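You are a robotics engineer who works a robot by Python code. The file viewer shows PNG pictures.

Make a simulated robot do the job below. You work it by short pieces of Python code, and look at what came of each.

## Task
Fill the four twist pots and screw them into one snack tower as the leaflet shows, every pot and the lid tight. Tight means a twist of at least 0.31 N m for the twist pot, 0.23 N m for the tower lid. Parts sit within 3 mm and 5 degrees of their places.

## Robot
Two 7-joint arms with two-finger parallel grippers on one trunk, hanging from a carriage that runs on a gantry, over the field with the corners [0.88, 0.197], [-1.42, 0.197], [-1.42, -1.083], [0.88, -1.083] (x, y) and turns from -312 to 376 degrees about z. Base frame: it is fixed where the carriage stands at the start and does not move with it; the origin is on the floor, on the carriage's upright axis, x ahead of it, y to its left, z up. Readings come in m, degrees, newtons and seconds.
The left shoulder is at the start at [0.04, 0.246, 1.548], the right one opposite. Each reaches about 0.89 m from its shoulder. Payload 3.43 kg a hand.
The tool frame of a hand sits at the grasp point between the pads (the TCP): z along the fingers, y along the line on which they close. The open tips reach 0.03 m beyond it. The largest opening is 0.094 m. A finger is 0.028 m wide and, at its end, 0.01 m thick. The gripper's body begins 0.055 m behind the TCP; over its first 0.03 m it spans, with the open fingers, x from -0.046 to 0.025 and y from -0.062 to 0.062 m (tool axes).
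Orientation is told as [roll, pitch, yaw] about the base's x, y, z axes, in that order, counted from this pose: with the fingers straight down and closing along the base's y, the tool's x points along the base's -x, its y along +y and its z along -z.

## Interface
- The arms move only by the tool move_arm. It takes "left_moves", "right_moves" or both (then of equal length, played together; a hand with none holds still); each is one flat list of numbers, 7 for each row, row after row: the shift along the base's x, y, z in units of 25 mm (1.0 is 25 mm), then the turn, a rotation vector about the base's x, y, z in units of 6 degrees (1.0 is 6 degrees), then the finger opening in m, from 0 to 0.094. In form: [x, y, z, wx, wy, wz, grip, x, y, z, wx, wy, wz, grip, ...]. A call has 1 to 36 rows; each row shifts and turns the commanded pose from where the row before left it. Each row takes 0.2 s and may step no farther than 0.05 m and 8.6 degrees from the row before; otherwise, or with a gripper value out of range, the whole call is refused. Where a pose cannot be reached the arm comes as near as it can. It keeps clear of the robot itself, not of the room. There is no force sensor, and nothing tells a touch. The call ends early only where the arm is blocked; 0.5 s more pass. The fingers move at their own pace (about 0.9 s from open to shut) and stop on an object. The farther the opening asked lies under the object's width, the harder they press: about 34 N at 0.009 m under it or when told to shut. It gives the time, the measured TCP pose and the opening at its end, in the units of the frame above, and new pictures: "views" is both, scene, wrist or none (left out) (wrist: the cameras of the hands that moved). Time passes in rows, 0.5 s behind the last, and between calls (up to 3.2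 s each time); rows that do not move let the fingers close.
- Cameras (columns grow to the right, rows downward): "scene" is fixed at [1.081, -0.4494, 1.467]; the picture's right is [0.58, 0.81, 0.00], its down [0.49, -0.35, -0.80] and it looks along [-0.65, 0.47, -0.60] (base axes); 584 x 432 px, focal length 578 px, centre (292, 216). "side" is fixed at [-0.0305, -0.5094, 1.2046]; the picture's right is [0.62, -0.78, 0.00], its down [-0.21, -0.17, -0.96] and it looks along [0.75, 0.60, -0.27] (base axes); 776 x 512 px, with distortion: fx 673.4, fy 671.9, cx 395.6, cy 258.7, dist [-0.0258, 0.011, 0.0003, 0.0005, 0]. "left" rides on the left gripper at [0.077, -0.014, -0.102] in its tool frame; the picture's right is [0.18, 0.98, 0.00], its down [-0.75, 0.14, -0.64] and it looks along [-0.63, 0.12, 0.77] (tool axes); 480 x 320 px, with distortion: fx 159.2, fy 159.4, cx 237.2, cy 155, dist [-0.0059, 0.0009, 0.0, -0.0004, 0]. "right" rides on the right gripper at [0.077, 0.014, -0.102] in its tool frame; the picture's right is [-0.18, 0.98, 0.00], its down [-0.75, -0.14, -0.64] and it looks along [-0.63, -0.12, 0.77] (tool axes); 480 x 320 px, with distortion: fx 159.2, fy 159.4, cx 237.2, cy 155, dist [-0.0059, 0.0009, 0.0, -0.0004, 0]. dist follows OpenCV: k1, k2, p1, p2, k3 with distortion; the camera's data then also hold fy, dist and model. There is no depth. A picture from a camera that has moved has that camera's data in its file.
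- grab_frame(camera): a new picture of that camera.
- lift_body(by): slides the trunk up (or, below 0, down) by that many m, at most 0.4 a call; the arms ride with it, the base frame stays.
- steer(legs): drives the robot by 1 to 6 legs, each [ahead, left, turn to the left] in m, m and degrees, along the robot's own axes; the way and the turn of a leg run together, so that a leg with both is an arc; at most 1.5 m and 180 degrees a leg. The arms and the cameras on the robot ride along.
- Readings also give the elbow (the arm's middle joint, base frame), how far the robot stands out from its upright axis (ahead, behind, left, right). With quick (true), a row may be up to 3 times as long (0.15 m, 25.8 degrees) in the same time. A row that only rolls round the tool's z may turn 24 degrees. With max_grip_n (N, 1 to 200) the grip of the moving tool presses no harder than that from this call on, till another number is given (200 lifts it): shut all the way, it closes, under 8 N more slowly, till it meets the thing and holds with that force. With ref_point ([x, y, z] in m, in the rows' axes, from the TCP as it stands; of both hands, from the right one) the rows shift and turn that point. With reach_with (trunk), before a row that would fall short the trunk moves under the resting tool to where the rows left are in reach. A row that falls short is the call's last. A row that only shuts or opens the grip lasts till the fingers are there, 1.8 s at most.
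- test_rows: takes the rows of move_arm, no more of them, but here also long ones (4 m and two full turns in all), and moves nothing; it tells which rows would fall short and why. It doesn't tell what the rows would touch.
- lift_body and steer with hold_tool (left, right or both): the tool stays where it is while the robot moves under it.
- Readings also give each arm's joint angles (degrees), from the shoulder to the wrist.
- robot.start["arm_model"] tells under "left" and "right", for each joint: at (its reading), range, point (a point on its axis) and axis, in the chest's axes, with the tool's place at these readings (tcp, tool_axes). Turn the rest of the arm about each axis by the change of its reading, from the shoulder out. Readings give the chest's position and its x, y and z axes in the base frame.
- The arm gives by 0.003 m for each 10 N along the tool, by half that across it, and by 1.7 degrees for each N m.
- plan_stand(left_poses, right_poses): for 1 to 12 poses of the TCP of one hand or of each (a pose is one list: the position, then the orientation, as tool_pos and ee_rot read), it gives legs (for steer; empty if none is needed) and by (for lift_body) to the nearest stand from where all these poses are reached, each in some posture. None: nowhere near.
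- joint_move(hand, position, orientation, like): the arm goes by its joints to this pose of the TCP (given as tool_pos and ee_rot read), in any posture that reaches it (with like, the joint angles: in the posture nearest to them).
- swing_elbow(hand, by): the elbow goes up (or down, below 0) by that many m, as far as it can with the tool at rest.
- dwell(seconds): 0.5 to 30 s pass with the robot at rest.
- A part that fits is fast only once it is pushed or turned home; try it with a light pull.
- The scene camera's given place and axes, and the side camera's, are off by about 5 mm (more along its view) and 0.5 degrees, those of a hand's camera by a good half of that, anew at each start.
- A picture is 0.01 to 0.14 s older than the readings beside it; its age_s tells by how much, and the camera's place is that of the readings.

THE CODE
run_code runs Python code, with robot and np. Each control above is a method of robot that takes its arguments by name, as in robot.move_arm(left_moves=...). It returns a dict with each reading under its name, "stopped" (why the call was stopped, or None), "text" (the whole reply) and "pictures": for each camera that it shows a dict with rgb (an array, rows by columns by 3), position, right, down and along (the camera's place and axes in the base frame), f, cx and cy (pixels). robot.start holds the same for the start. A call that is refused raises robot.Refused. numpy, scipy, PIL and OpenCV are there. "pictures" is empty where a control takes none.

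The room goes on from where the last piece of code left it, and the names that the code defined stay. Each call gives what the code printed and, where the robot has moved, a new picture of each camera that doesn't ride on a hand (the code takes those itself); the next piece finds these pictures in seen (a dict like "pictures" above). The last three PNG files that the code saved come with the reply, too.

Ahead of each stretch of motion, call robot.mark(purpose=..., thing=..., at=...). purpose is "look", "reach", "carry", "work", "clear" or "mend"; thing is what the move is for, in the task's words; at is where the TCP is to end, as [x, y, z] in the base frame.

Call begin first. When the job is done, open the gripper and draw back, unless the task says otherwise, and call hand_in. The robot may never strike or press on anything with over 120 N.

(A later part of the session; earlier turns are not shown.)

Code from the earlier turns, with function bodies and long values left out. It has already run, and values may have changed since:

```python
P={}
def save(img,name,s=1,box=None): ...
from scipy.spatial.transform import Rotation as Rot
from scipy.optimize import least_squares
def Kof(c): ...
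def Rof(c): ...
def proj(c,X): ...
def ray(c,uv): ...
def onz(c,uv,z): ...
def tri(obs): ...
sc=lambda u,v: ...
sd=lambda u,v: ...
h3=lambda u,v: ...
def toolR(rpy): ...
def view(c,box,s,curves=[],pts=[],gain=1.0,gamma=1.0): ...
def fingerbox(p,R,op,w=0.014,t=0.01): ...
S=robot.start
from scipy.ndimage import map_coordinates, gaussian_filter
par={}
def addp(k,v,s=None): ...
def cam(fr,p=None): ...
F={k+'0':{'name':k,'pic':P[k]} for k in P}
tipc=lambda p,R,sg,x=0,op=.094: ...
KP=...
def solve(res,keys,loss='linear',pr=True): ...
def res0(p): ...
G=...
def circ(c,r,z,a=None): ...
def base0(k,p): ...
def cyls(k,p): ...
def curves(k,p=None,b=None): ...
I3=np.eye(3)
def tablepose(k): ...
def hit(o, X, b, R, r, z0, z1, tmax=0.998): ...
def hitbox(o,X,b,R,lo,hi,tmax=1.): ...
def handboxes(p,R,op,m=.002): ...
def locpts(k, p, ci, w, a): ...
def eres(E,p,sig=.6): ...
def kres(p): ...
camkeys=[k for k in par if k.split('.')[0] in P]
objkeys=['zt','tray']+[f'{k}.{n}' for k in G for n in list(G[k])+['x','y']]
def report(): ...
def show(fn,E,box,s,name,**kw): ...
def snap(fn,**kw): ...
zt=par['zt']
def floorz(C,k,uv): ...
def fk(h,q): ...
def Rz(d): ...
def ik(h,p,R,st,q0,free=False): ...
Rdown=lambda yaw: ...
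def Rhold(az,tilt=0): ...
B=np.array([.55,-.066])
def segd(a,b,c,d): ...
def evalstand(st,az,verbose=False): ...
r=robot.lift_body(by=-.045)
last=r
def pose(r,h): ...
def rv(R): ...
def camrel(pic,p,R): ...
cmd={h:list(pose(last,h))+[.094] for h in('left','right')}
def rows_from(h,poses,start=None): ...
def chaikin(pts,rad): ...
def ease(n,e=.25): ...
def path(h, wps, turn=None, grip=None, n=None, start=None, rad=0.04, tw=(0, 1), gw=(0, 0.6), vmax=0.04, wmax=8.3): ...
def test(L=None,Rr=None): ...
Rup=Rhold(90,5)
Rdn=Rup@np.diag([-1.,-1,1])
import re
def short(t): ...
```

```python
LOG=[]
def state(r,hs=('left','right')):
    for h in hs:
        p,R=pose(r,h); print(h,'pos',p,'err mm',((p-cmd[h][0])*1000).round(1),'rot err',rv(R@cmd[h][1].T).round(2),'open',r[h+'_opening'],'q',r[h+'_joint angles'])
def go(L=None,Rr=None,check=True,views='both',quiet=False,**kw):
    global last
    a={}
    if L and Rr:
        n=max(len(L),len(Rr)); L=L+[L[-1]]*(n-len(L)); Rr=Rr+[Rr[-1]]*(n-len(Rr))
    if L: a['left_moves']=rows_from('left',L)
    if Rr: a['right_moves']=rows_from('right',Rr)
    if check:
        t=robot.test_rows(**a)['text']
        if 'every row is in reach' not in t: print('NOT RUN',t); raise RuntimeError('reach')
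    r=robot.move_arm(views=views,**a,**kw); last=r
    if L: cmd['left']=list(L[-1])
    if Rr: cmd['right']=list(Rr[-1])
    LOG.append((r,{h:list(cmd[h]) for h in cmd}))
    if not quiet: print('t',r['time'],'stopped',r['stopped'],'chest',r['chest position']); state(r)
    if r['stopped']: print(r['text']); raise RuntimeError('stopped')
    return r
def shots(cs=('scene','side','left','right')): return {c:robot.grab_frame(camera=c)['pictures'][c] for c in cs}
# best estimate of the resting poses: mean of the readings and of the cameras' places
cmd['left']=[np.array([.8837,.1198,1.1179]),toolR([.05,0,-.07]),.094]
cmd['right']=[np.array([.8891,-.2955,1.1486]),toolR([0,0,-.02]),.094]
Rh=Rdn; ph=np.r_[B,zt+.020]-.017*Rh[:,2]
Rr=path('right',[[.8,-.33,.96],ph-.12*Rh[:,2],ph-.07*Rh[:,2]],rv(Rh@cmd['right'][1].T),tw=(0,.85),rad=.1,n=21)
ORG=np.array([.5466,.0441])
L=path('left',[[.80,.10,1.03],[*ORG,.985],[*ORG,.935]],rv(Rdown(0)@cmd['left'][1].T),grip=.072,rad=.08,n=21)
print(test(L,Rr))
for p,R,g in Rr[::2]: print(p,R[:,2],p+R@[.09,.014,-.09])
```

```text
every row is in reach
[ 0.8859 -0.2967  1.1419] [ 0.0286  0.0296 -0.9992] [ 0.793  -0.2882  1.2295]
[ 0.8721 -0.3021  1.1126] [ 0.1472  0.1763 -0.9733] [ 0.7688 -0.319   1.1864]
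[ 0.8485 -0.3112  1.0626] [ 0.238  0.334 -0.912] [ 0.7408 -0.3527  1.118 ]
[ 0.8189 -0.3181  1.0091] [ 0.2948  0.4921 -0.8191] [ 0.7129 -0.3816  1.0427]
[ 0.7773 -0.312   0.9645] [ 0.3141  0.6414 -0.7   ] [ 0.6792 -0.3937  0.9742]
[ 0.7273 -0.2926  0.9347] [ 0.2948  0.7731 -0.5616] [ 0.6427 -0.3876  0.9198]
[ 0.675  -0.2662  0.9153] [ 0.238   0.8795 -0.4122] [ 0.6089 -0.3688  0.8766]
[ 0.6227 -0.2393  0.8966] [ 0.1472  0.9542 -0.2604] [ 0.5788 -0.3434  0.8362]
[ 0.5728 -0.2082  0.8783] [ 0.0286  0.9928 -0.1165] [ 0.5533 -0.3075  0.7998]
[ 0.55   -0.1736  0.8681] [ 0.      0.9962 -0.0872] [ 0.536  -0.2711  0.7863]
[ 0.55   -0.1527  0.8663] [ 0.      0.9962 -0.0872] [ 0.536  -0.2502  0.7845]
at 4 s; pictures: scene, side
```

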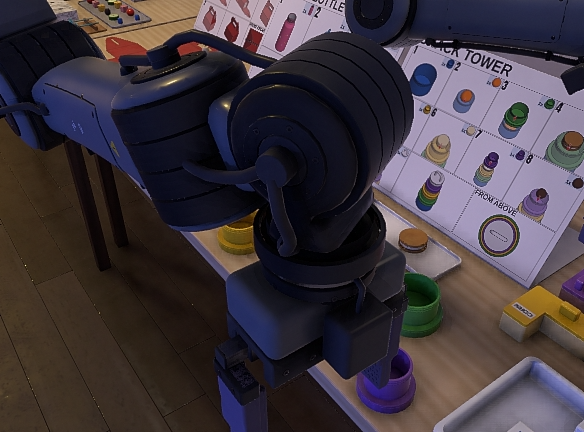

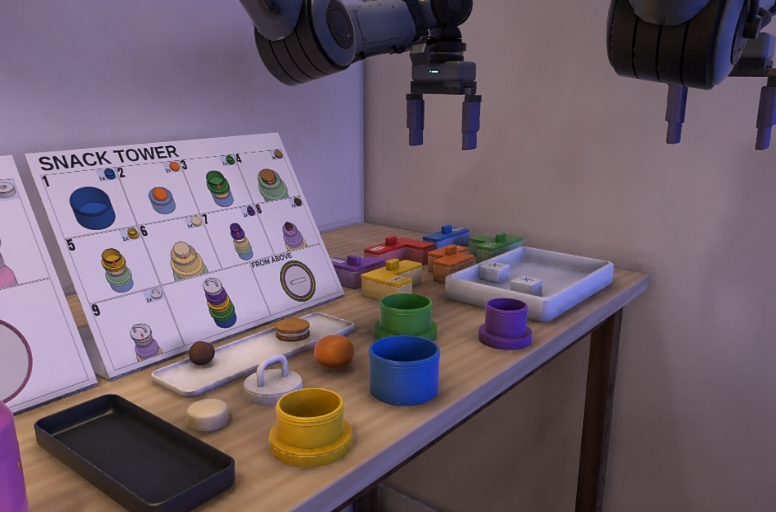

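```python
robot.mark(purpose='reach',thing='orange and blue twist pot',at=[.5466,.0441,.935])
r=go(L,Rr)
P1=shots()
save(P1['left']['rgb'],'l.png',3); save(P1['right']['rgb'],'r.png',2)
for h in('left','right'): print(h,camrel(P1[h],*pose(r,h))[0],camrel(P1[h],*cmd[h][:2])[0],r[h+'_elbow'])
```

```text
t 9.2 stopped None chest [0.2894, -0.1411, 1.5032]
left pos [0.5476 0.0426 0.9331] err mm [ 1.  -1.5 -1.9] rot err [ 0.1 -0.  -0.1] open 0.072 q [-23.0, 7.2, -5.3, 109.9, -50.4, -84.2, 58.0]
right pos [ 0.5494 -0.1518  0.8625] err mm [-0.6  0.9 -3.8] rot err [-0.2   0.14  0.09] open 0.0941 q [19.1, 8.6, -60.4, 23.3, -62.1, 53.9, -35.4]
left [ 0.078  -0.0134 -0.1024] [ 0.077  -0.0149 -0.1005] [0.2288, 0.1437, 1.1799]
right [ 0.0745  0.0146 -0.1014] [ 0.0778  0.0152 -0.1005] [0.4544, -0.4111, 1.1899]
at 9 s; pictures: scene, side, l.png, r.png
```

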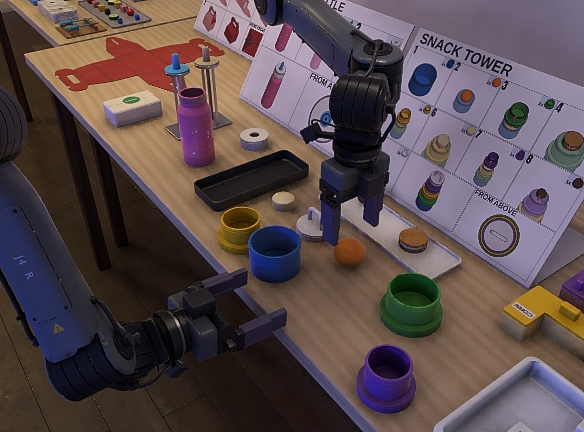

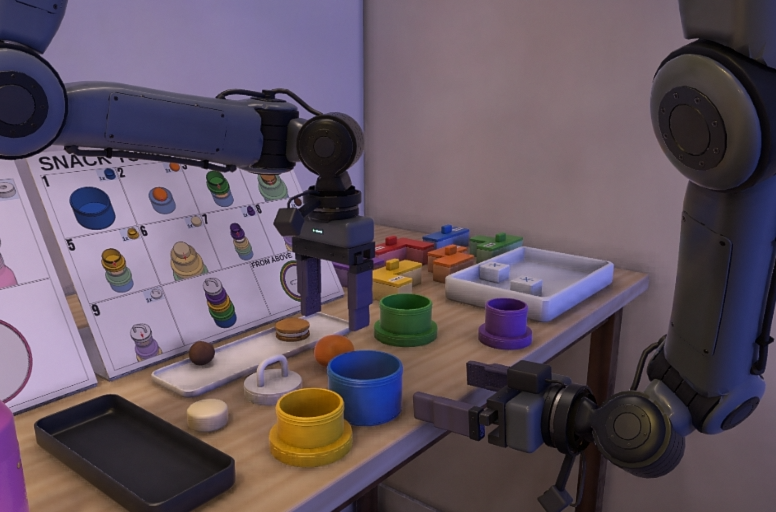

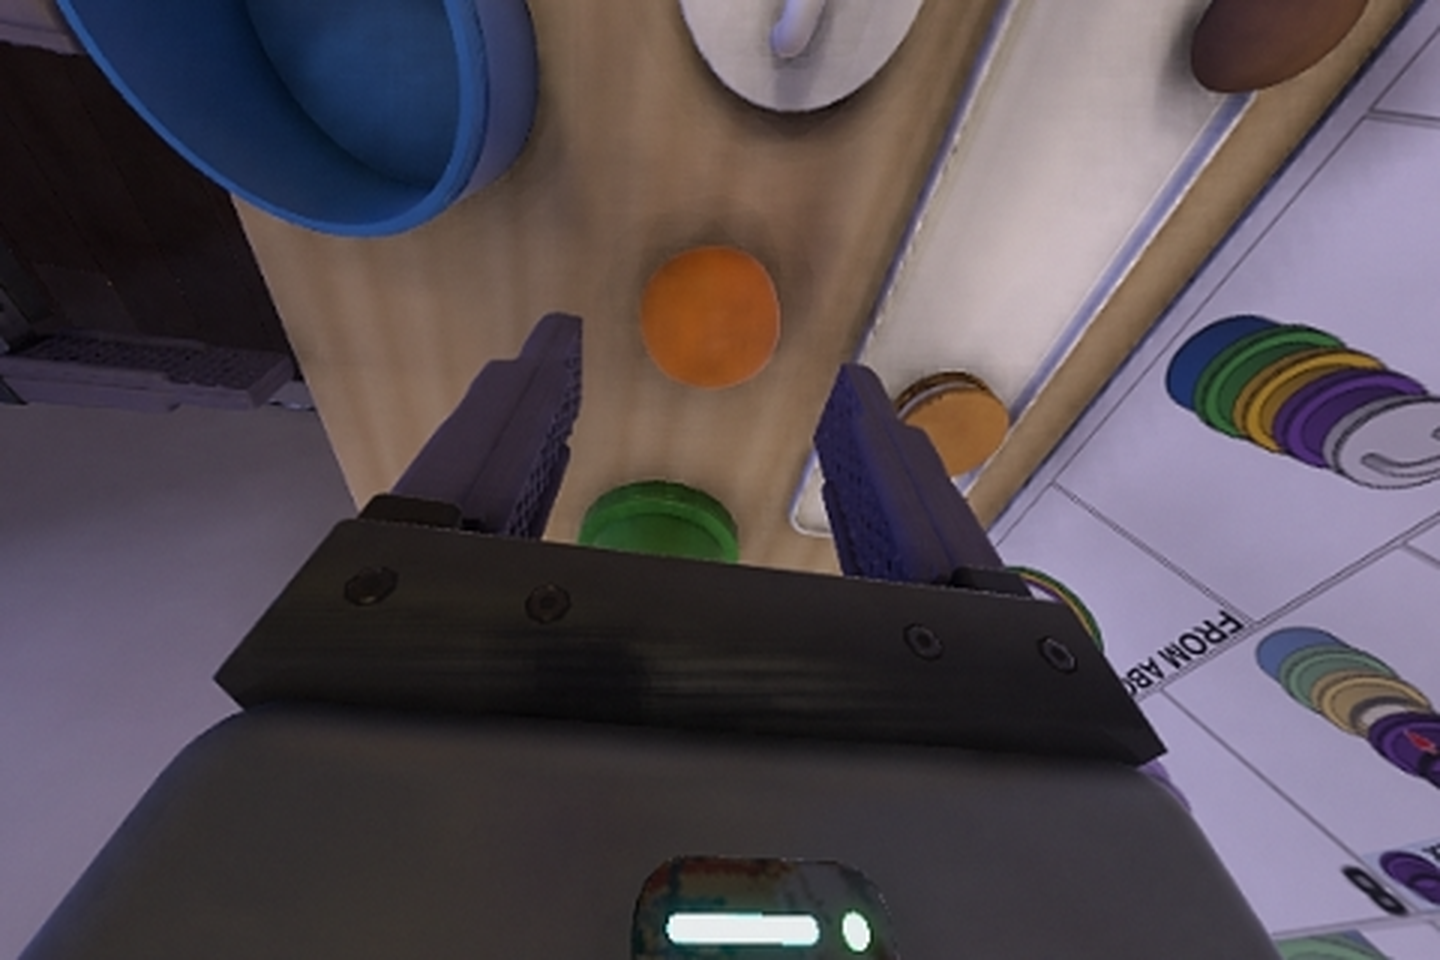

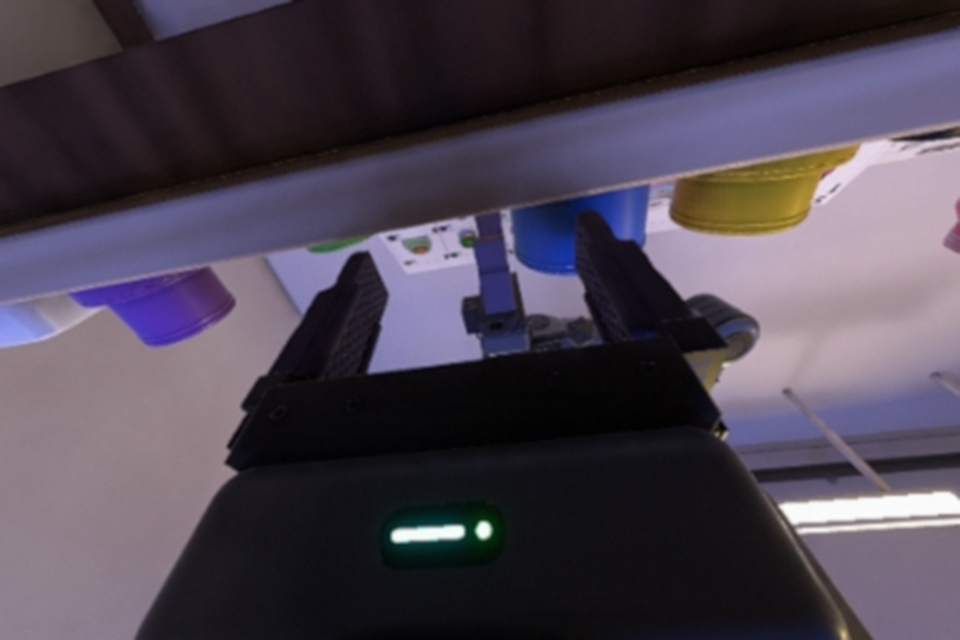

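```python
def addframes(tag,Pn,objs,ops=None):
    bx=[]
    for h in('left','right'): bx+=handboxes(cmd[h][0],cmd[h][1],last[h+'_opening'])
    for c in Pn: F[c+tag]={'name':c,'pic':Pn[c],'obj':objs,'boxes':bx}
def freepose(key,z=None):
    return lambda p:(np.array([p[key+'.x'],p[key+'.y'],p['zt'] if z is None else p[key+'.z']]),I3)
X=tri([(cam({'name':'scene','pic':P1['scene']}),(274,240)),(cam({'name':'side','pic':P1['side']}),(365,366))]);print(X)
addp('B1.x',X[0][0]);addp('B1.y',X[0][1])
objs={k:tablepose(k) for k in G}; objs['blue']=freepose('B1')
addframes('1',P1,objs)
for it in range(3):
    E=sum([snap(f,ks=['blue'],rng=2.5) for f in('scene1','side1')],[])
    o,sg=solve(lambda p:eres(E,p),['B1.x','B1.y'])
print(par['B1.x'],par['B1.y'])
E1=sum([snap(f,rng=2.5) for f in('scene1','side1','left1')],[])
show('side1',E1,(170,280,545,480),4,'a.png');show('scene1',E1,(200,180,470,425),5,'b.png');show('left1',E1,(0,0,480,220),3,'c.png')
```

```text
(array([ 0.4845, -0.0613,  0.8923]), [array([-0.2,  0.5]), array([-0.5, -0.6])])
0.48611058603421764 -0.060577312617561475
at 9 s; pictures: a.png, b.png, c.png
```

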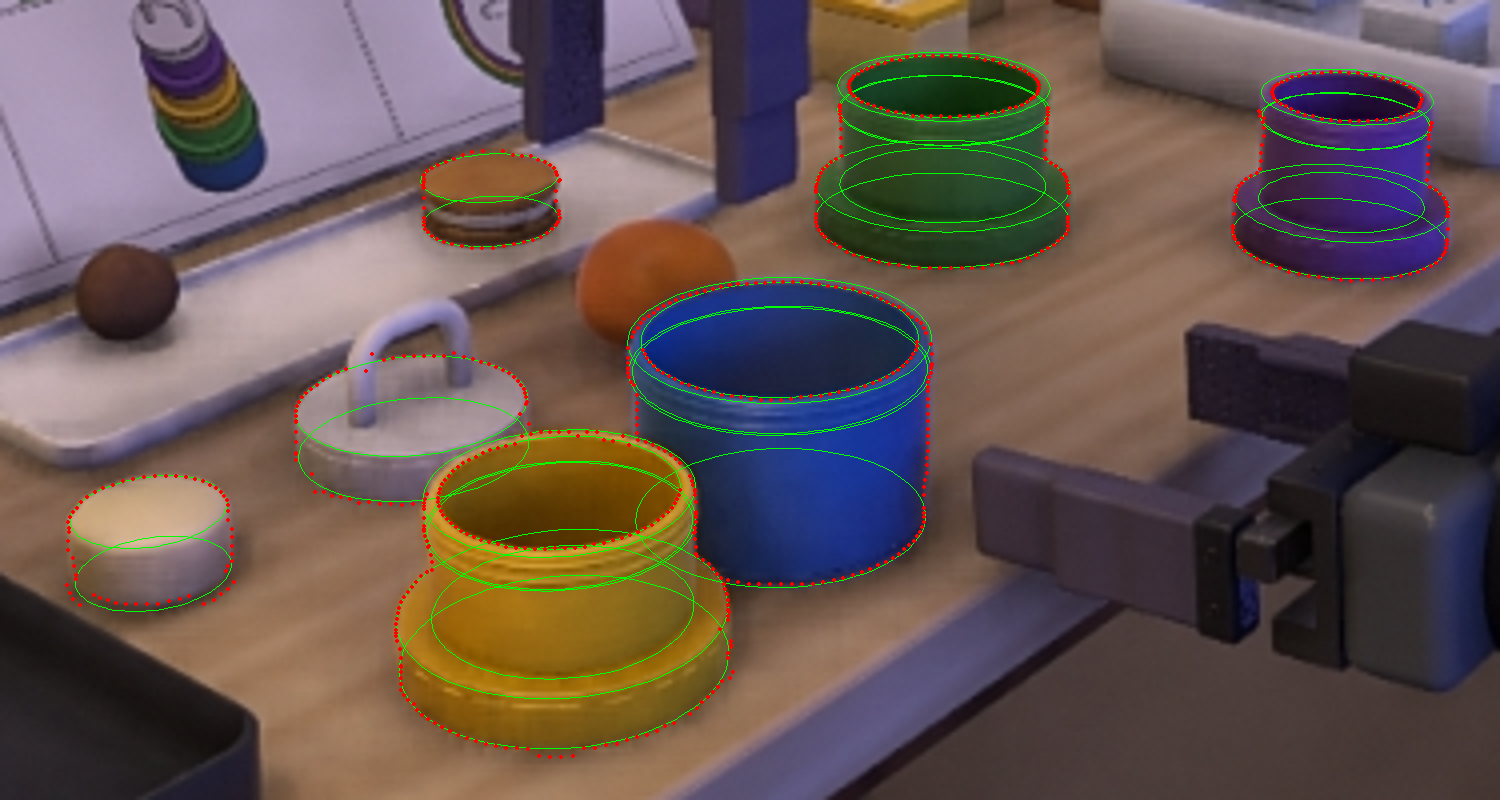

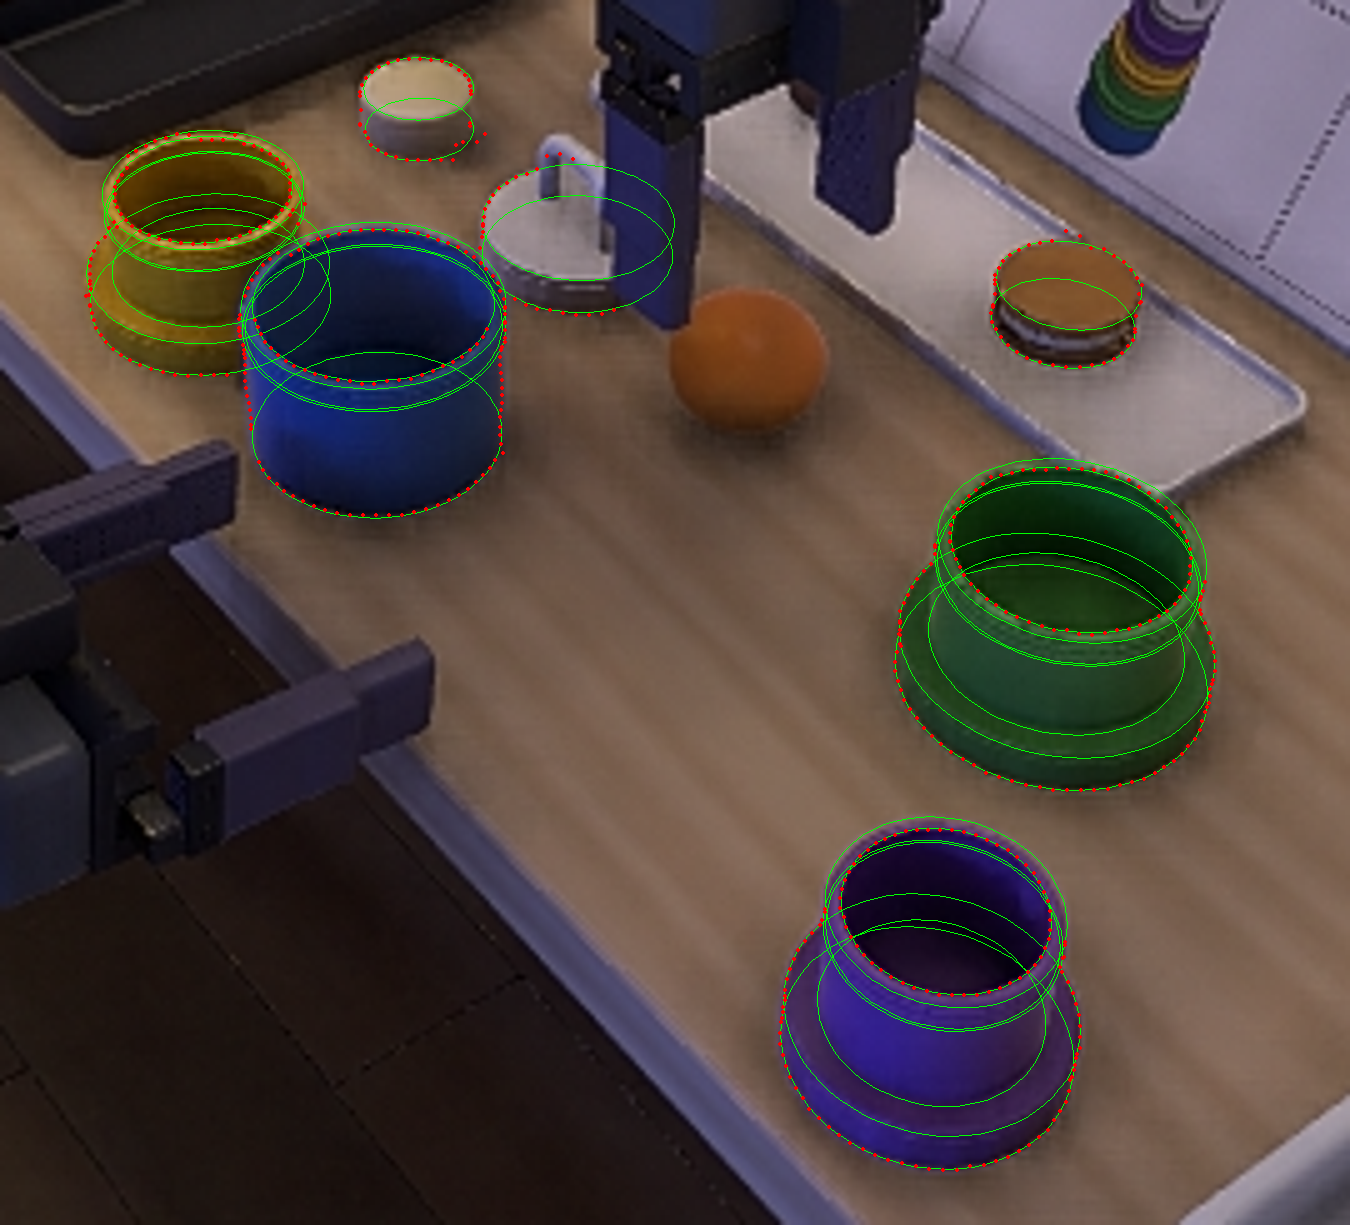

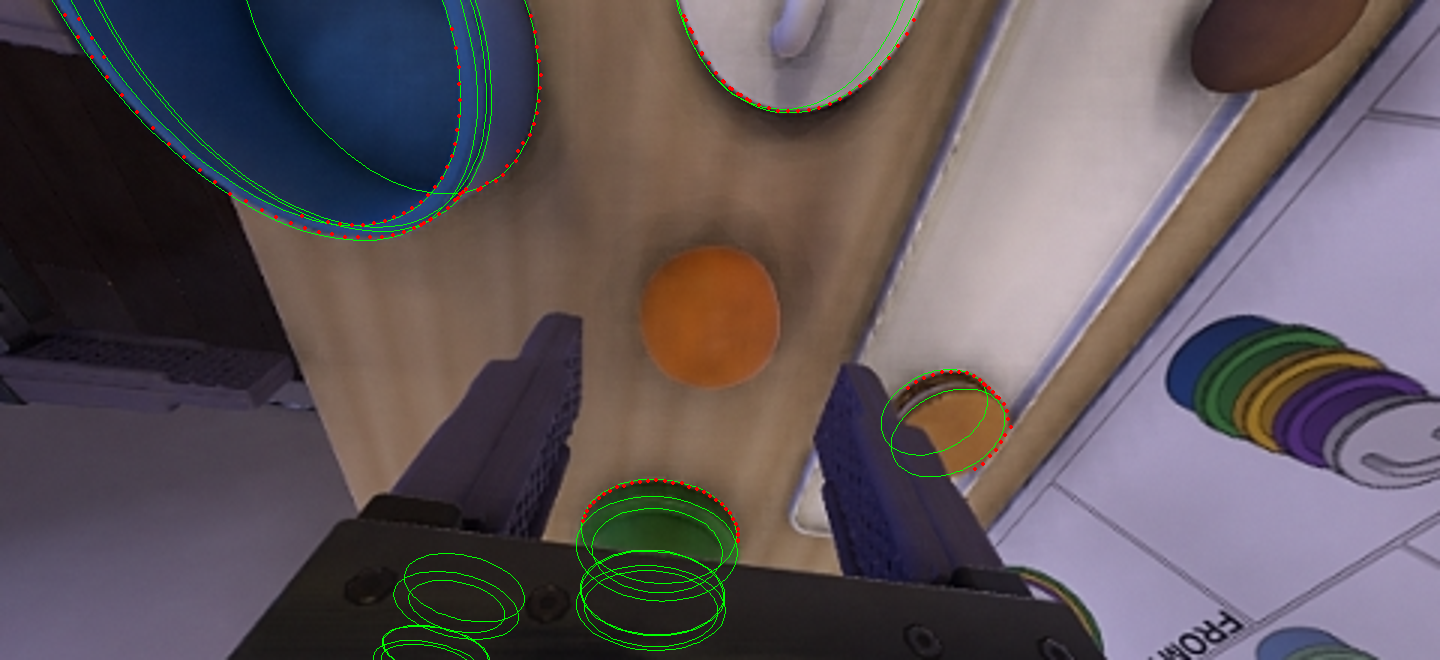

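```python
for it in range(2):
    EA=sum([snap(f,rng=1.5) for f in('scene0','side0','left0','right0','scene1','side1','left1')],[])
    o,sg=solve(lambda p:np.r_[eres(EA,p),kres(p)],camkeys+objkeys+['B1.x','B1.y'])
report();print(par['B1.x'],par['B1.y'],kres(par).round(1))
# ellipsoid outline fit
def ell_outline(c,X,a,b,n=40):
    D=np.array([a,a,b]);o=(c['position']-X)/D;d=np.linalg.norm(o);w=o/d
    e1=np.cross(w,[.1,.2,1]);e1/=np.linalg.norm(e1);e2=np.cross(w,e1);t=np.linspace(0,2*np.pi,n,endpoint=False)[:,None]
    return w/d+np.sqrt(1-1/d**2)*(np.cos(t)*e1+np.sin(t)*e2)
def edge_at(fn,u,n,rng):
    fr=F[fn]
    if 'lab' not in fr:
        im=fr['pic']['rgb'].astype(float); fr['lab']=[gaussian_filter(im[...,i],.6) for i in range(3)]
    s=np.arange(-rng-.5,rng+.51,.1);g=0
    for ch in fr['lab']:
        v=map_coordinates(ch,[u[:,1,None]+n[:,1,None]*s-.5,u[:,0,None]+n[:,0,None]*s-.5],order=1,mode='nearest');g=g+(v[:,10:]-v[:,:-10])**2
    s=s[5:-5];g=np.sqrt(g);j=g.argmax(1);gm=g.max(1);wt=np.maximum(g-.8*gm[:,None],0)*(abs(s[None]-s[j][:,None])<1)
    return u+n*((wt*s).sum(1)/(wt.sum(1)+1e-9))[:,None],(j>0)&(j<len(s)-1)&(gm>5)
def fitell(fns,x0,fix=False):
    x=np.array(x0,float)
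    for it in range(4):
        D=[]
        for fn in fns:
            c=cam(F[fn]);U=ell_outline(c,x[:3],x[3],x[4]);Y=x[:3]+U*x[[3,3,4]];u=proj(c,Y);t=np.roll(u,-1,0)-np.roll(u,1,0);t/=np.linalg.norm(t,axis=1)[:,None];n=np.c_[t[:,1],-t[:,0]]
            m,ok=edge_at(fn,u,n,3 if it<2 else 1.5)
            for bx in F[fn]['boxes']: ok&=~hitbox(c['position'],Y,*bx)
            ok&=(u[:,1]>2)&(u[:,0]>2)
            if ok.any(): D.append((c,U[ok],m[ok],n[ok]))
        o=least_squares(lambda y:np.concatenate([((proj(c,y[:3]+U*y[[3,3,4]])-m)*n).sum(1) for c,U,m,n in D]+[(y[3:]-np.array(x0[3:]))*(1e4 if fix else 1)]),x,loss='cauchy',f_scale=.5,x_scale=1e-3);x=o.x
    return x,np.median(abs(o.fun))
xo=fitell(['scene0','side0','left0','right0','left1'],[.5466,.044,.859,.0255,.021]);print(xo)
print(fitell(['scene0','side0'],xo[0]))
xc=fitell(['scene0','side0','left1'],[.4384,.174,.858,.016,.0155]);print(xc)
cs=fingerbox(*cmd['left'][:2],.072)+fingerbox(*cmd['right'][:2],.094)
view(cam(F['side1']),(280,240,540,450),6,cs,gamma=.6).save('a.png')
view(cam(F['scene1']),(180,170,400,370),6,cs,gamma=.6).save('b.png')
view(cam(F['left1']),(130,70,340,200),7,cs[:6],gamma=.6).save('c.png')
```

```text
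zt 0.8386574930182656 0.0042378881132594205
blue {'x': 0.5498, 'y': -0.0658, 'rb': 0.0405, 'rt': 0.0417, 'ri': 0.0382, 'h': 0.0542}
green {'x': 0.6909, 'y': 0.0408, 'rs': 0.0455, 'hs': 0.0135, 'rb': 0.0369, 'rt': 0.0377, 'ri': 0.0338, 'h': 0.0509}
yellow {'x': 0.3942, 'y': -0.0677, 'rs': 0.0415, 'hs': 0.0139, 'rb': 0.0328, 'rt': 0.0336, 'ri': 0.0299, 'h': 0.0469}
purple {'x': 0.7664, 'y': -0.0789, 'rs': 0.0375, 'hs': 0.0136, 'rb': 0.029, 'rt': 0.0297, 'ri': 0.0259, 'h': 0.0531}
lid {'x': 0.4483, 'y': 0.0503, 'rs': 0.0336, 'hs': 0.0142}
bisc {'x': 0.5793, 'y': 0.1569, 'rs': 0.0239, 'hs': 0.0165}
cream {'x': 0.3537, 'y': 0.0475, 'rs': 0.0203, 'hs': 0.0188}
scene [-0.5329  0.2527 -0.1426] [0.0012 0.0019 0.0037]
side [-0.0535 -0.2114  0.3124] [0.0022 0.0024 0.0009]
left [-0.1138 -0.1936  0.0311] [ 0.0003 -0.0004  0.0109]
right [ 0.0556  0.0719 -0.399 ] [-0.0004  0.001  -0.0008]
0.4858993952844625 -0.060421396225745654 [ 1.6 -0.8 -1.2  0.3  0.9 -0.1 -0.5  0.7  0.7  0.1 -0.9  0.2 -0.7  0.3 -0.2  0.4  1.7  0.5  0.2  0.2  0.7  0.2 -1.1 -0.1]
(array([0.5461, 0.0442, 0.8596, 0.0252, 0.0207]), np.float64(0.2443053793662715))
(array([0.5464, 0.0441, 0.8597, 0.0256, 0.0206]), np.float64(0.23168311033012626))
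(array([0.4385, 0.1742, 0.8577, 0.0159, 0.0155]), np.float64(0.1954261791937965))
at 9 s; pictures: a.png, b.png, c.png
```

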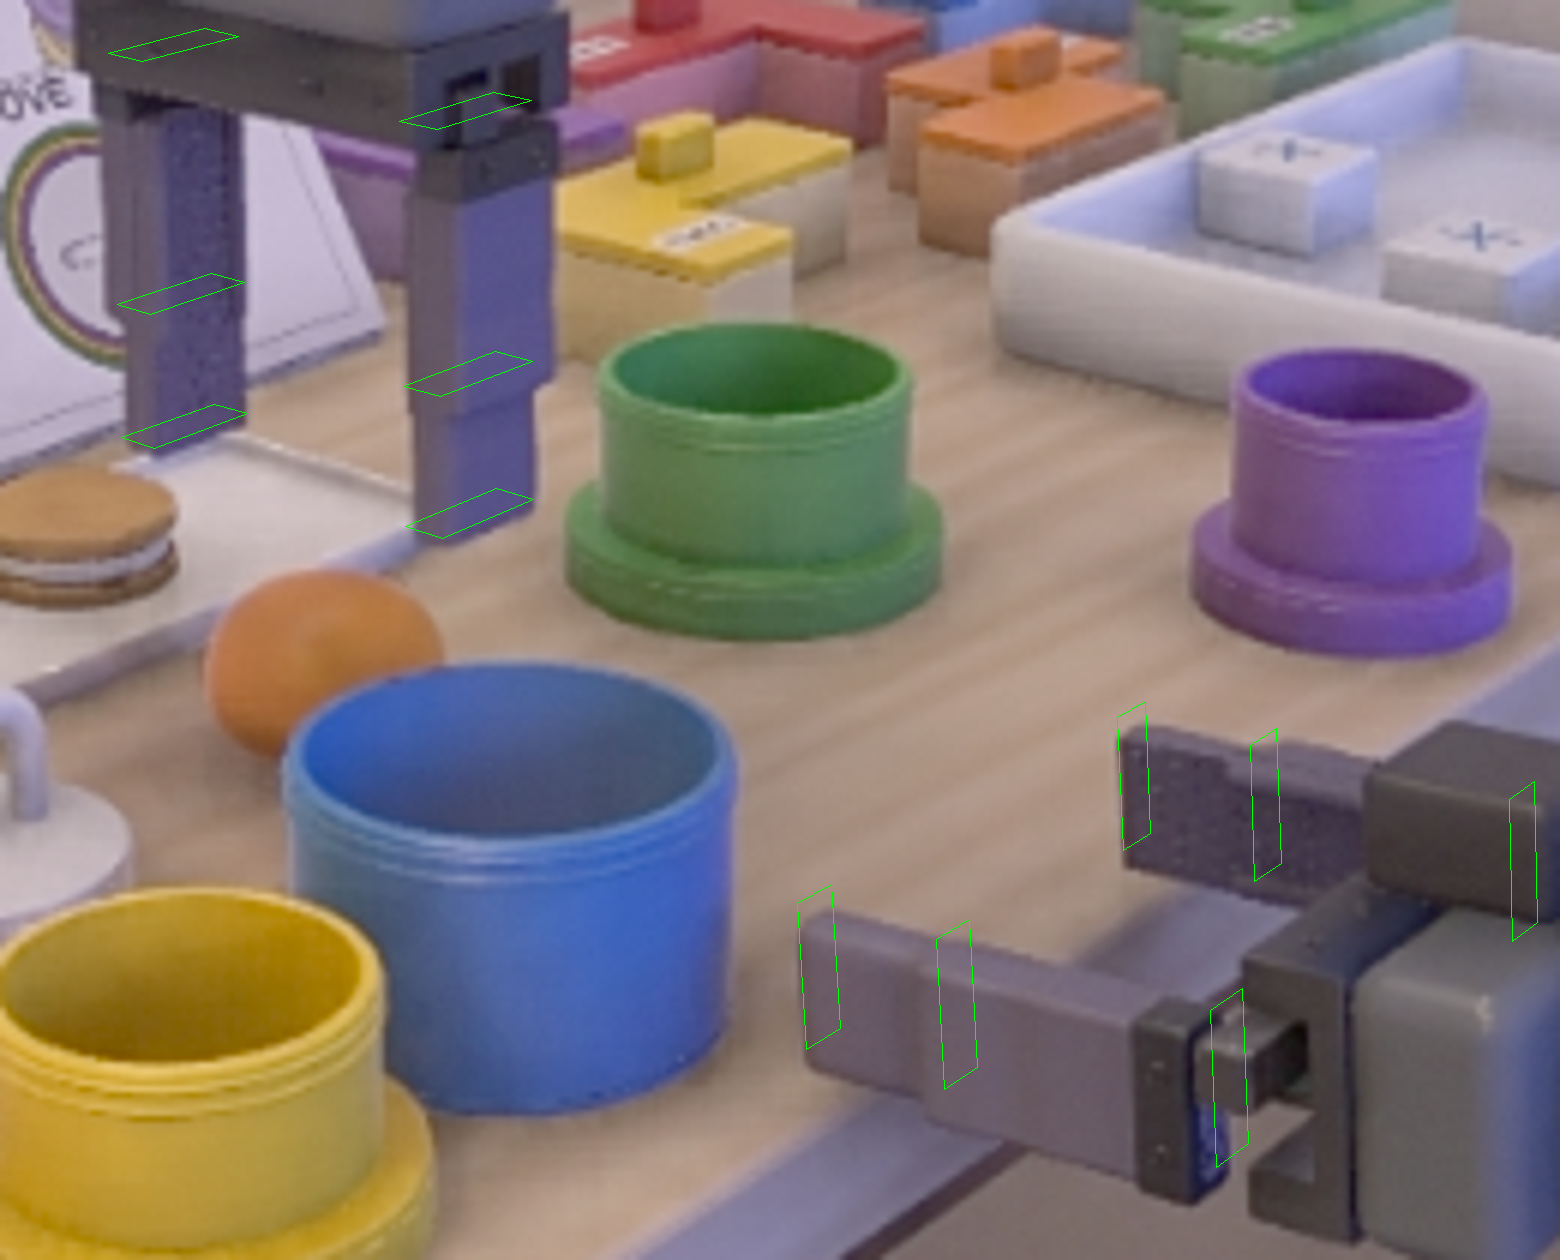

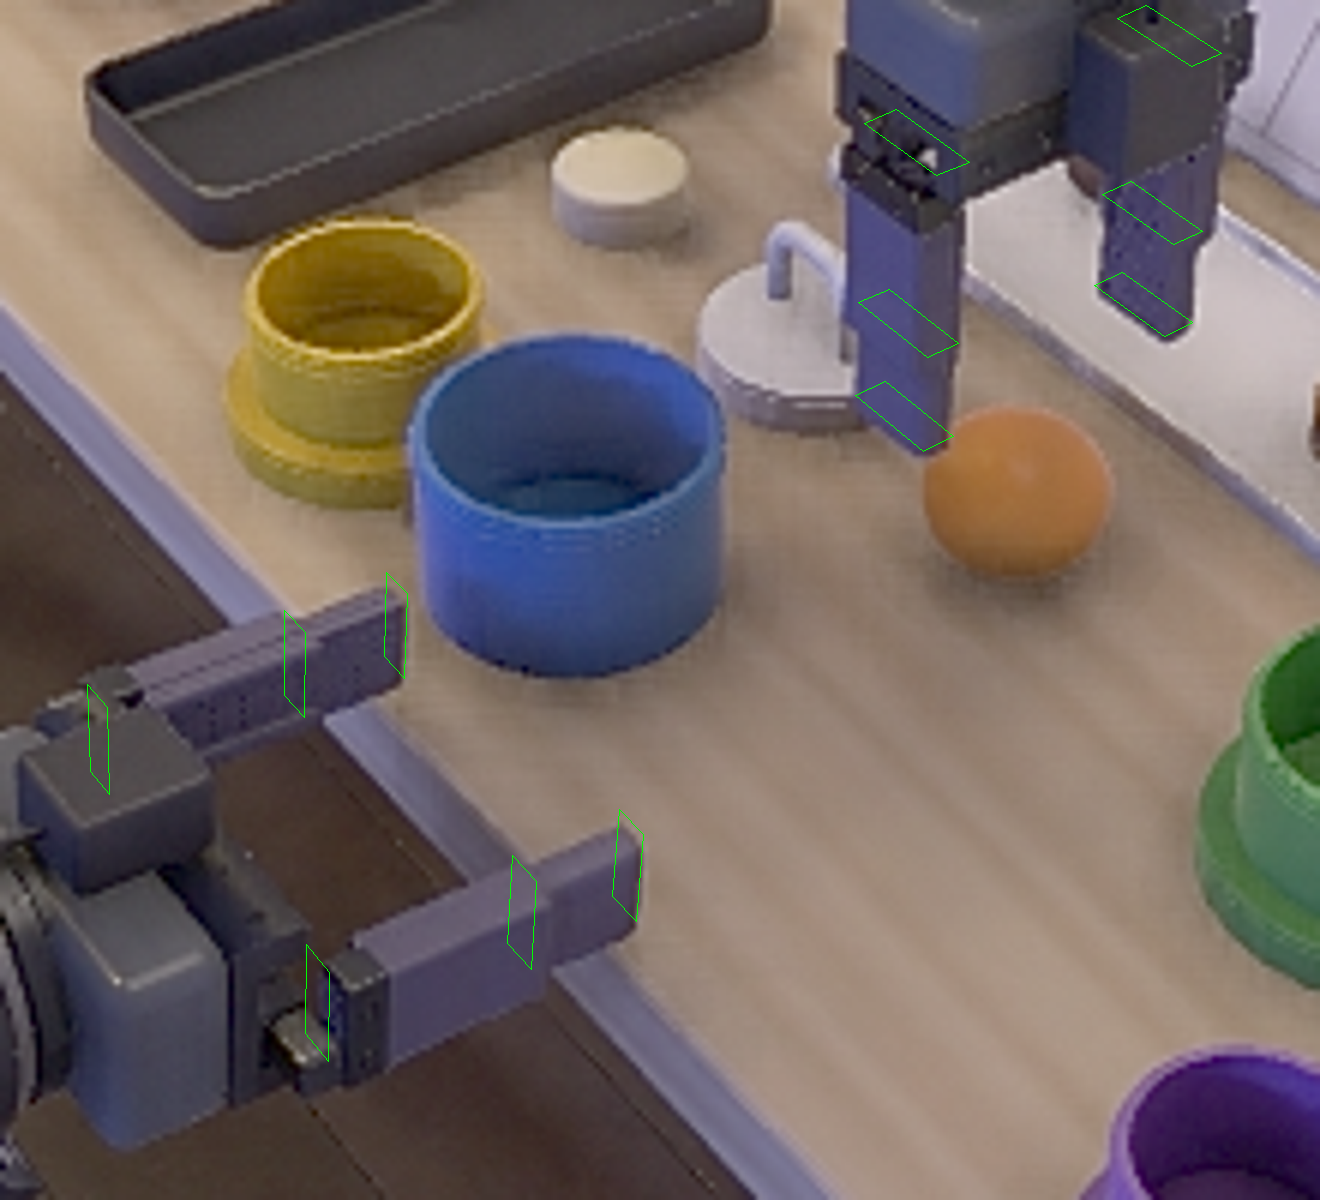

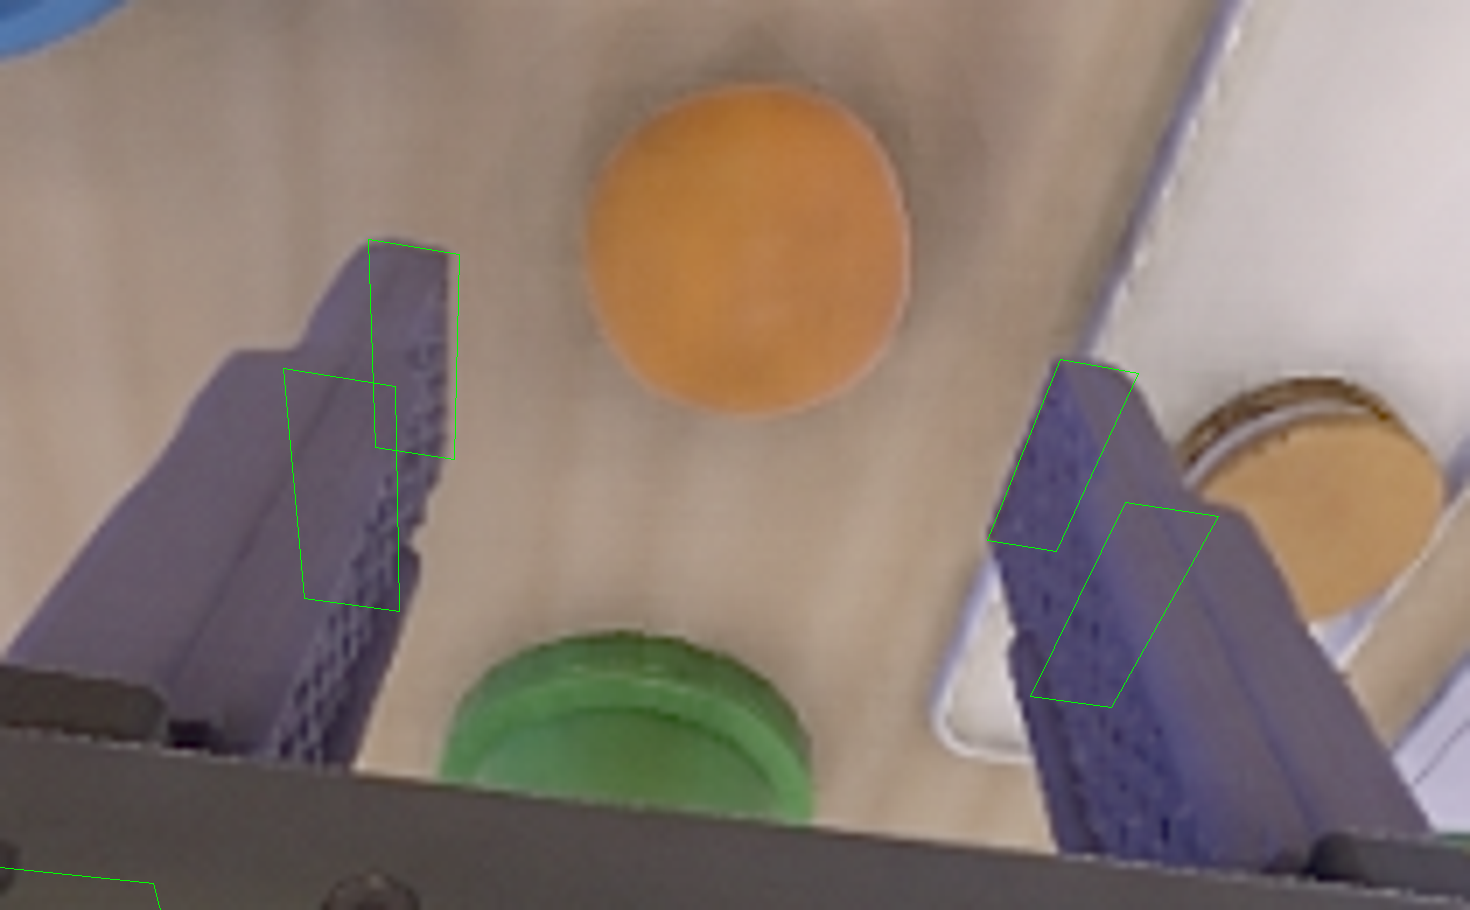

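```python
def fkpose(r,h):
    p,R,_,_=fk(h,r[h+'_joint angles']); A=np.array(r['chest axes']).T
    return np.array(r['chest position'])+A@p,A@R
r2=robot.dwell(seconds=.5)
for rr in(S,LOG[0][0],r2):
    for h in('left','right'): print(h,pose(rr,h)[0],'fk',fkpose(rr,h)[0],rr[h+'_ee_rot'])
print(r2['time']); P1b=shots(('left','right'))
for h in('left','right'): print(P1[h]['position'],P1b[h]['position'],LOG[0][0]['pictures'][h]['position'],cmd[h][0])
```

```text
left [0.5933 0.2623 1.1618] fk [0.5938 0.2623 1.1629] [0.1, 0.0, 0.0]
right [ 0.6001 -0.1535  1.1924] fk [ 0.5999 -0.1514  1.1933] [0.0, 0.0, 0.1]
left [0.5476 0.0426 0.9331] fk [0.5464 0.0448 0.9338] [0.1, 0.0, -0.1]
right [ 0.5494 -0.1518  0.8625] fk [ 0.5479 -0.1502  0.8642] [1.6, -84.8, 88.5]
left [0.5477 0.0427 0.9333] fk [0.547  0.0448 0.9344] [0.1, 0.0, -0.1]
right [ 0.5504 -0.1513  0.8648] fk [ 0.5492 -0.1501  0.8646] [1.2, -84.8, 88.9]
9.8
[0.4696 0.0292 1.0355] [0.4695 0.0293 1.0356] [0.4694 0.0292 1.0354] [0.5466 0.0441 0.935 ]
[ 0.5348 -0.2596  0.7975] [ 0.535  -0.2588  0.7968] [ 0.5343 -0.2597  0.7974] [ 0.55   -0.1527  0.8663]
at 10 s; pictures: scene, side
```

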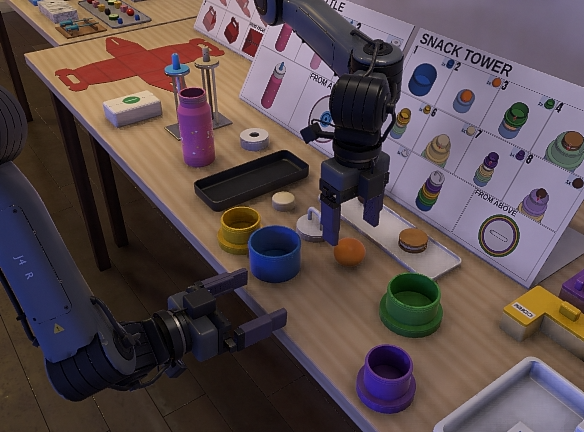

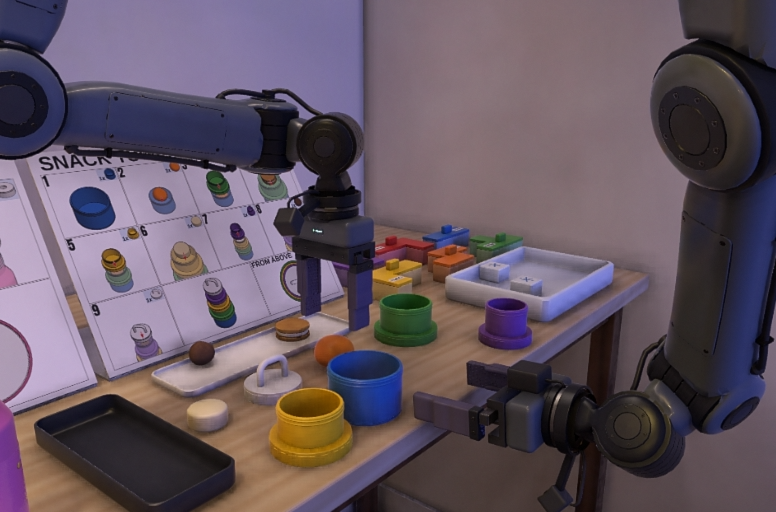

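```python
def camnom(h):
    a=np.radians(10.6)*(1 if h=='left' else -1);t=np.radians(40)
    al=np.array([-np.sin(t)*np.cos(a),np.sin(t)*np.sin(a),np.cos(t)]);rt=np.array([np.sin(a),np.cos(a),0])
    return np.array([.0774,-.0143*np.sign(a),-.1017]),np.array([rt,np.cross(al,rt),al])
def tcp(h,pic):
    t,Rc=camnom(h);R=Rof(pic).T@Rc
    return pic['position']-R@t,R
for h in('left','right'):
    for pc,rr in((P[h],S),(P1[h],LOG[0][0]),(P1b[h],r2)):
        p,R=tcp(h,pc);print(h,p,(p-pose(rr,h)[0])*1000,(p-fkpose(rr,h)[0])*1000,rv(R@pose(rr,h)[1].T))
TL,TR=tcp('left',P1['left']),tcp('right',P1b['right'])
KP=KP[:12]
for fn,h,T,op,offs in [('side1','left',TL,.072,{-1:(.8,1.7),1:(.2,1.6)}),('side1','right',TR,.094,{-1:(.1,3),1:(.1,3)}),('scene1','left',TL,.072,{-1:(.1,1.5),1:(.7,1.2)}),('scene1','right',TR,.094,{-1:(0,1.9),1:(0,1.9)})]:
    for s_,d in offs.items():
        u=proj(cam(F[fn]),tipc(*cmd[h][:2],s_,0,op))[0]+d
        KP.append((fn,tipc(*T,s_,0,op),u,.35))
for it in range(2):
    EA=sum([snap(f,rng=1.5) for f in('scene0','side0','left0','right0','scene1','side1','left1')],[])
    o,sg=solve(lambda p:np.r_[eres(EA,p),kres(p)],camkeys+objkeys+['B1.x','B1.y'])
report();print(par['B1.x'],par['B1.y'],kres(par).round(1))
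xo=fitell(['scene0','side0','left0','right0','left1'],xo[0]);print(xo)
xc=fitell(['scene0','side0','left1'],xc[0]);print(xc)
```

```text
left [0.5929 0.2618 1.1619] [-0.4443 -0.5075  0.1414] [-0.9145 -0.4831 -0.9854] [-0.083  -0.0274 -0.0279]
left [0.5469 0.0434 0.9337] [-0.6747  0.8372  0.6344] [ 0.5093 -1.393  -0.1006] [-0.0443  0.059  -0.0196]
left [0.5468 0.0435 0.9338] [-0.8767  0.8002  0.5277] [-0.1618 -1.3277 -0.6075] [-0.0523  0.0625 -0.0366]
right [ 0.5994 -0.1522  1.192 ] [-0.7226  1.274  -0.3895] [-0.5615 -0.8239 -1.3039] [-0.0731  0.0798 -0.0232]
right [ 0.5491 -0.1513  0.8654] [-0.2864  0.4756  2.8944] [ 1.2305 -1.1605  1.1924] [ 0.0277 -0.0424 -0.0364]
right [ 0.5492 -0.1504  0.8645] [-1.2002  0.8966 -0.275 ] [ 0.038  -0.3377 -0.0854] [-0.0547  0.0426  0.0527]
zt 0.8401569848523907 0.0044345571640887335
blue {'x': 0.5491, 'y': -0.065, 'rb': 0.0403, 'rt': 0.0416, 'ri': 0.0381, 'h': 0.0542}
green {'x': 0.6895, 'y': 0.0411, 'rs': 0.0453, 'hs': 0.0134, 'rb': 0.0368, 'rt': 0.0377, 'ri': 0.0337, 'h': 0.0507}
yellow {'x': 0.3944, 'y': -0.0665, 'rs': 0.0413, 'hs': 0.0141, 'rb': 0.0328, 'rt': 0.0336, 'ri': 0.0298, 'h': 0.0469}
purple {'x': 0.7646, 'y': -0.0783, 'rs': 0.0374, 'hs': 0.0133, 'rb': 0.0289, 'rt': 0.0297, 'ri': 0.0258, 'h': 0.0526}
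lid {'x': 0.4482, 'y': 0.0508, 'rs': 0.0334, 'hs': 0.0144}
bisc {'x': 0.5786, 'y': 0.1568, 'rs': 0.0237, 'hs': 0.0164}
cream {'x': 0.354, 'y': 0.048, 'rs': 0.0203, 'hs': 0.0192}
scene [-0.6301  0.1793 -0.1704] [0.0004 0.002  0.0083]
side [-0.0205 -0.2166  0.1833] [0.0014 0.0011 0.0041]
left [-0.2272 -0.1255 -0.0124] [0.0009 0.0003 0.0103]
right [-0.0793 -0.0089 -0.4584] [-0.0005  0.0012 -0.0004]
0.48553533033305285 -0.05954831313962676 [ 3.3 -0.7  1.8  0.  -0.1  1.  -1.   1.7 -0.4  0.6 -1.1  0.5  0.2  0.5  0.8  0.5  1.4  0.3 -0.5 -0.2  0.5  0.5 -1.2 -0.   1.   1.1  2.2  0.9 -3.2 -2.2 -3.1
 -1.2 -1.2  1.  -2.3  1.5  2.3 -1.6  1.2 -2. ]
(array([0.5455, 0.0445, 0.8611, 0.025 , 0.0207]), np.float64(0.2266498232234935))
(array([0.4386, 0.174 , 0.8595, 0.0159, 0.0153]), np.float64(0.18248165170801722))
at 10 s; pictures: none, as the robot has not moved
```

```python
zt=par['zt']
cmd['left'][0]=TL[0].copy(); cmd['right'][0]=TR[0].copy()
def where(h='left',pr=True):
    pic=robot.grab_frame(camera=h)['pictures'][h]; p,R=tcp(h,pic)
    if pr: print(h,'true',p,'d mm',((p-cmd[h][0])*1000).round(2),'d deg',rv(R@cmd[h][1].T).round(3))
    return p,R
def hold(L,g,n=1): return L+[(L[-1][0],L[-1][1],g)]*n
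robot.mark(purpose='reach',thing='orange',at=[.546,.0443,.886])
L=hold(path('left',[[.546,.0443,.886]],n=4),0.0)
r=go(L,max_grip_n=6); where()
P2=shots(('scene','side','left')); save(P2['left']['rgb'],'l.png',2); save(P2['side']['rgb'],'a.png',5,(270,270,430,420))
```

```text
t 15.1 stopped None chest [0.2895, -0.141, 1.5032]
left pos [0.545  0.0449 0.8852] err mm [-1.   0.6 -0.8] rot err [0.1 0.  0. ] open 0.0511 q [-19.0, 17.4, -17.0, 101.4, -40.3, -74.2, 61.3]
right pos [ 0.5504 -0.1514  0.8648] err mm [ 1.2 -1.   0.3] rot err [-0.2   0.11  0.1 ] open 0.0941 q [19.2, 8.6, -60.4, 23.3, -62.1, 53.9, -35.3]
left true [0.5449 0.0443 0.8832] d mm [-1.14  0.01 -2.77] d deg [ 0.136  0.149 -0.097]
at 15 s; pictures: scene, side, l.png, a.png
```

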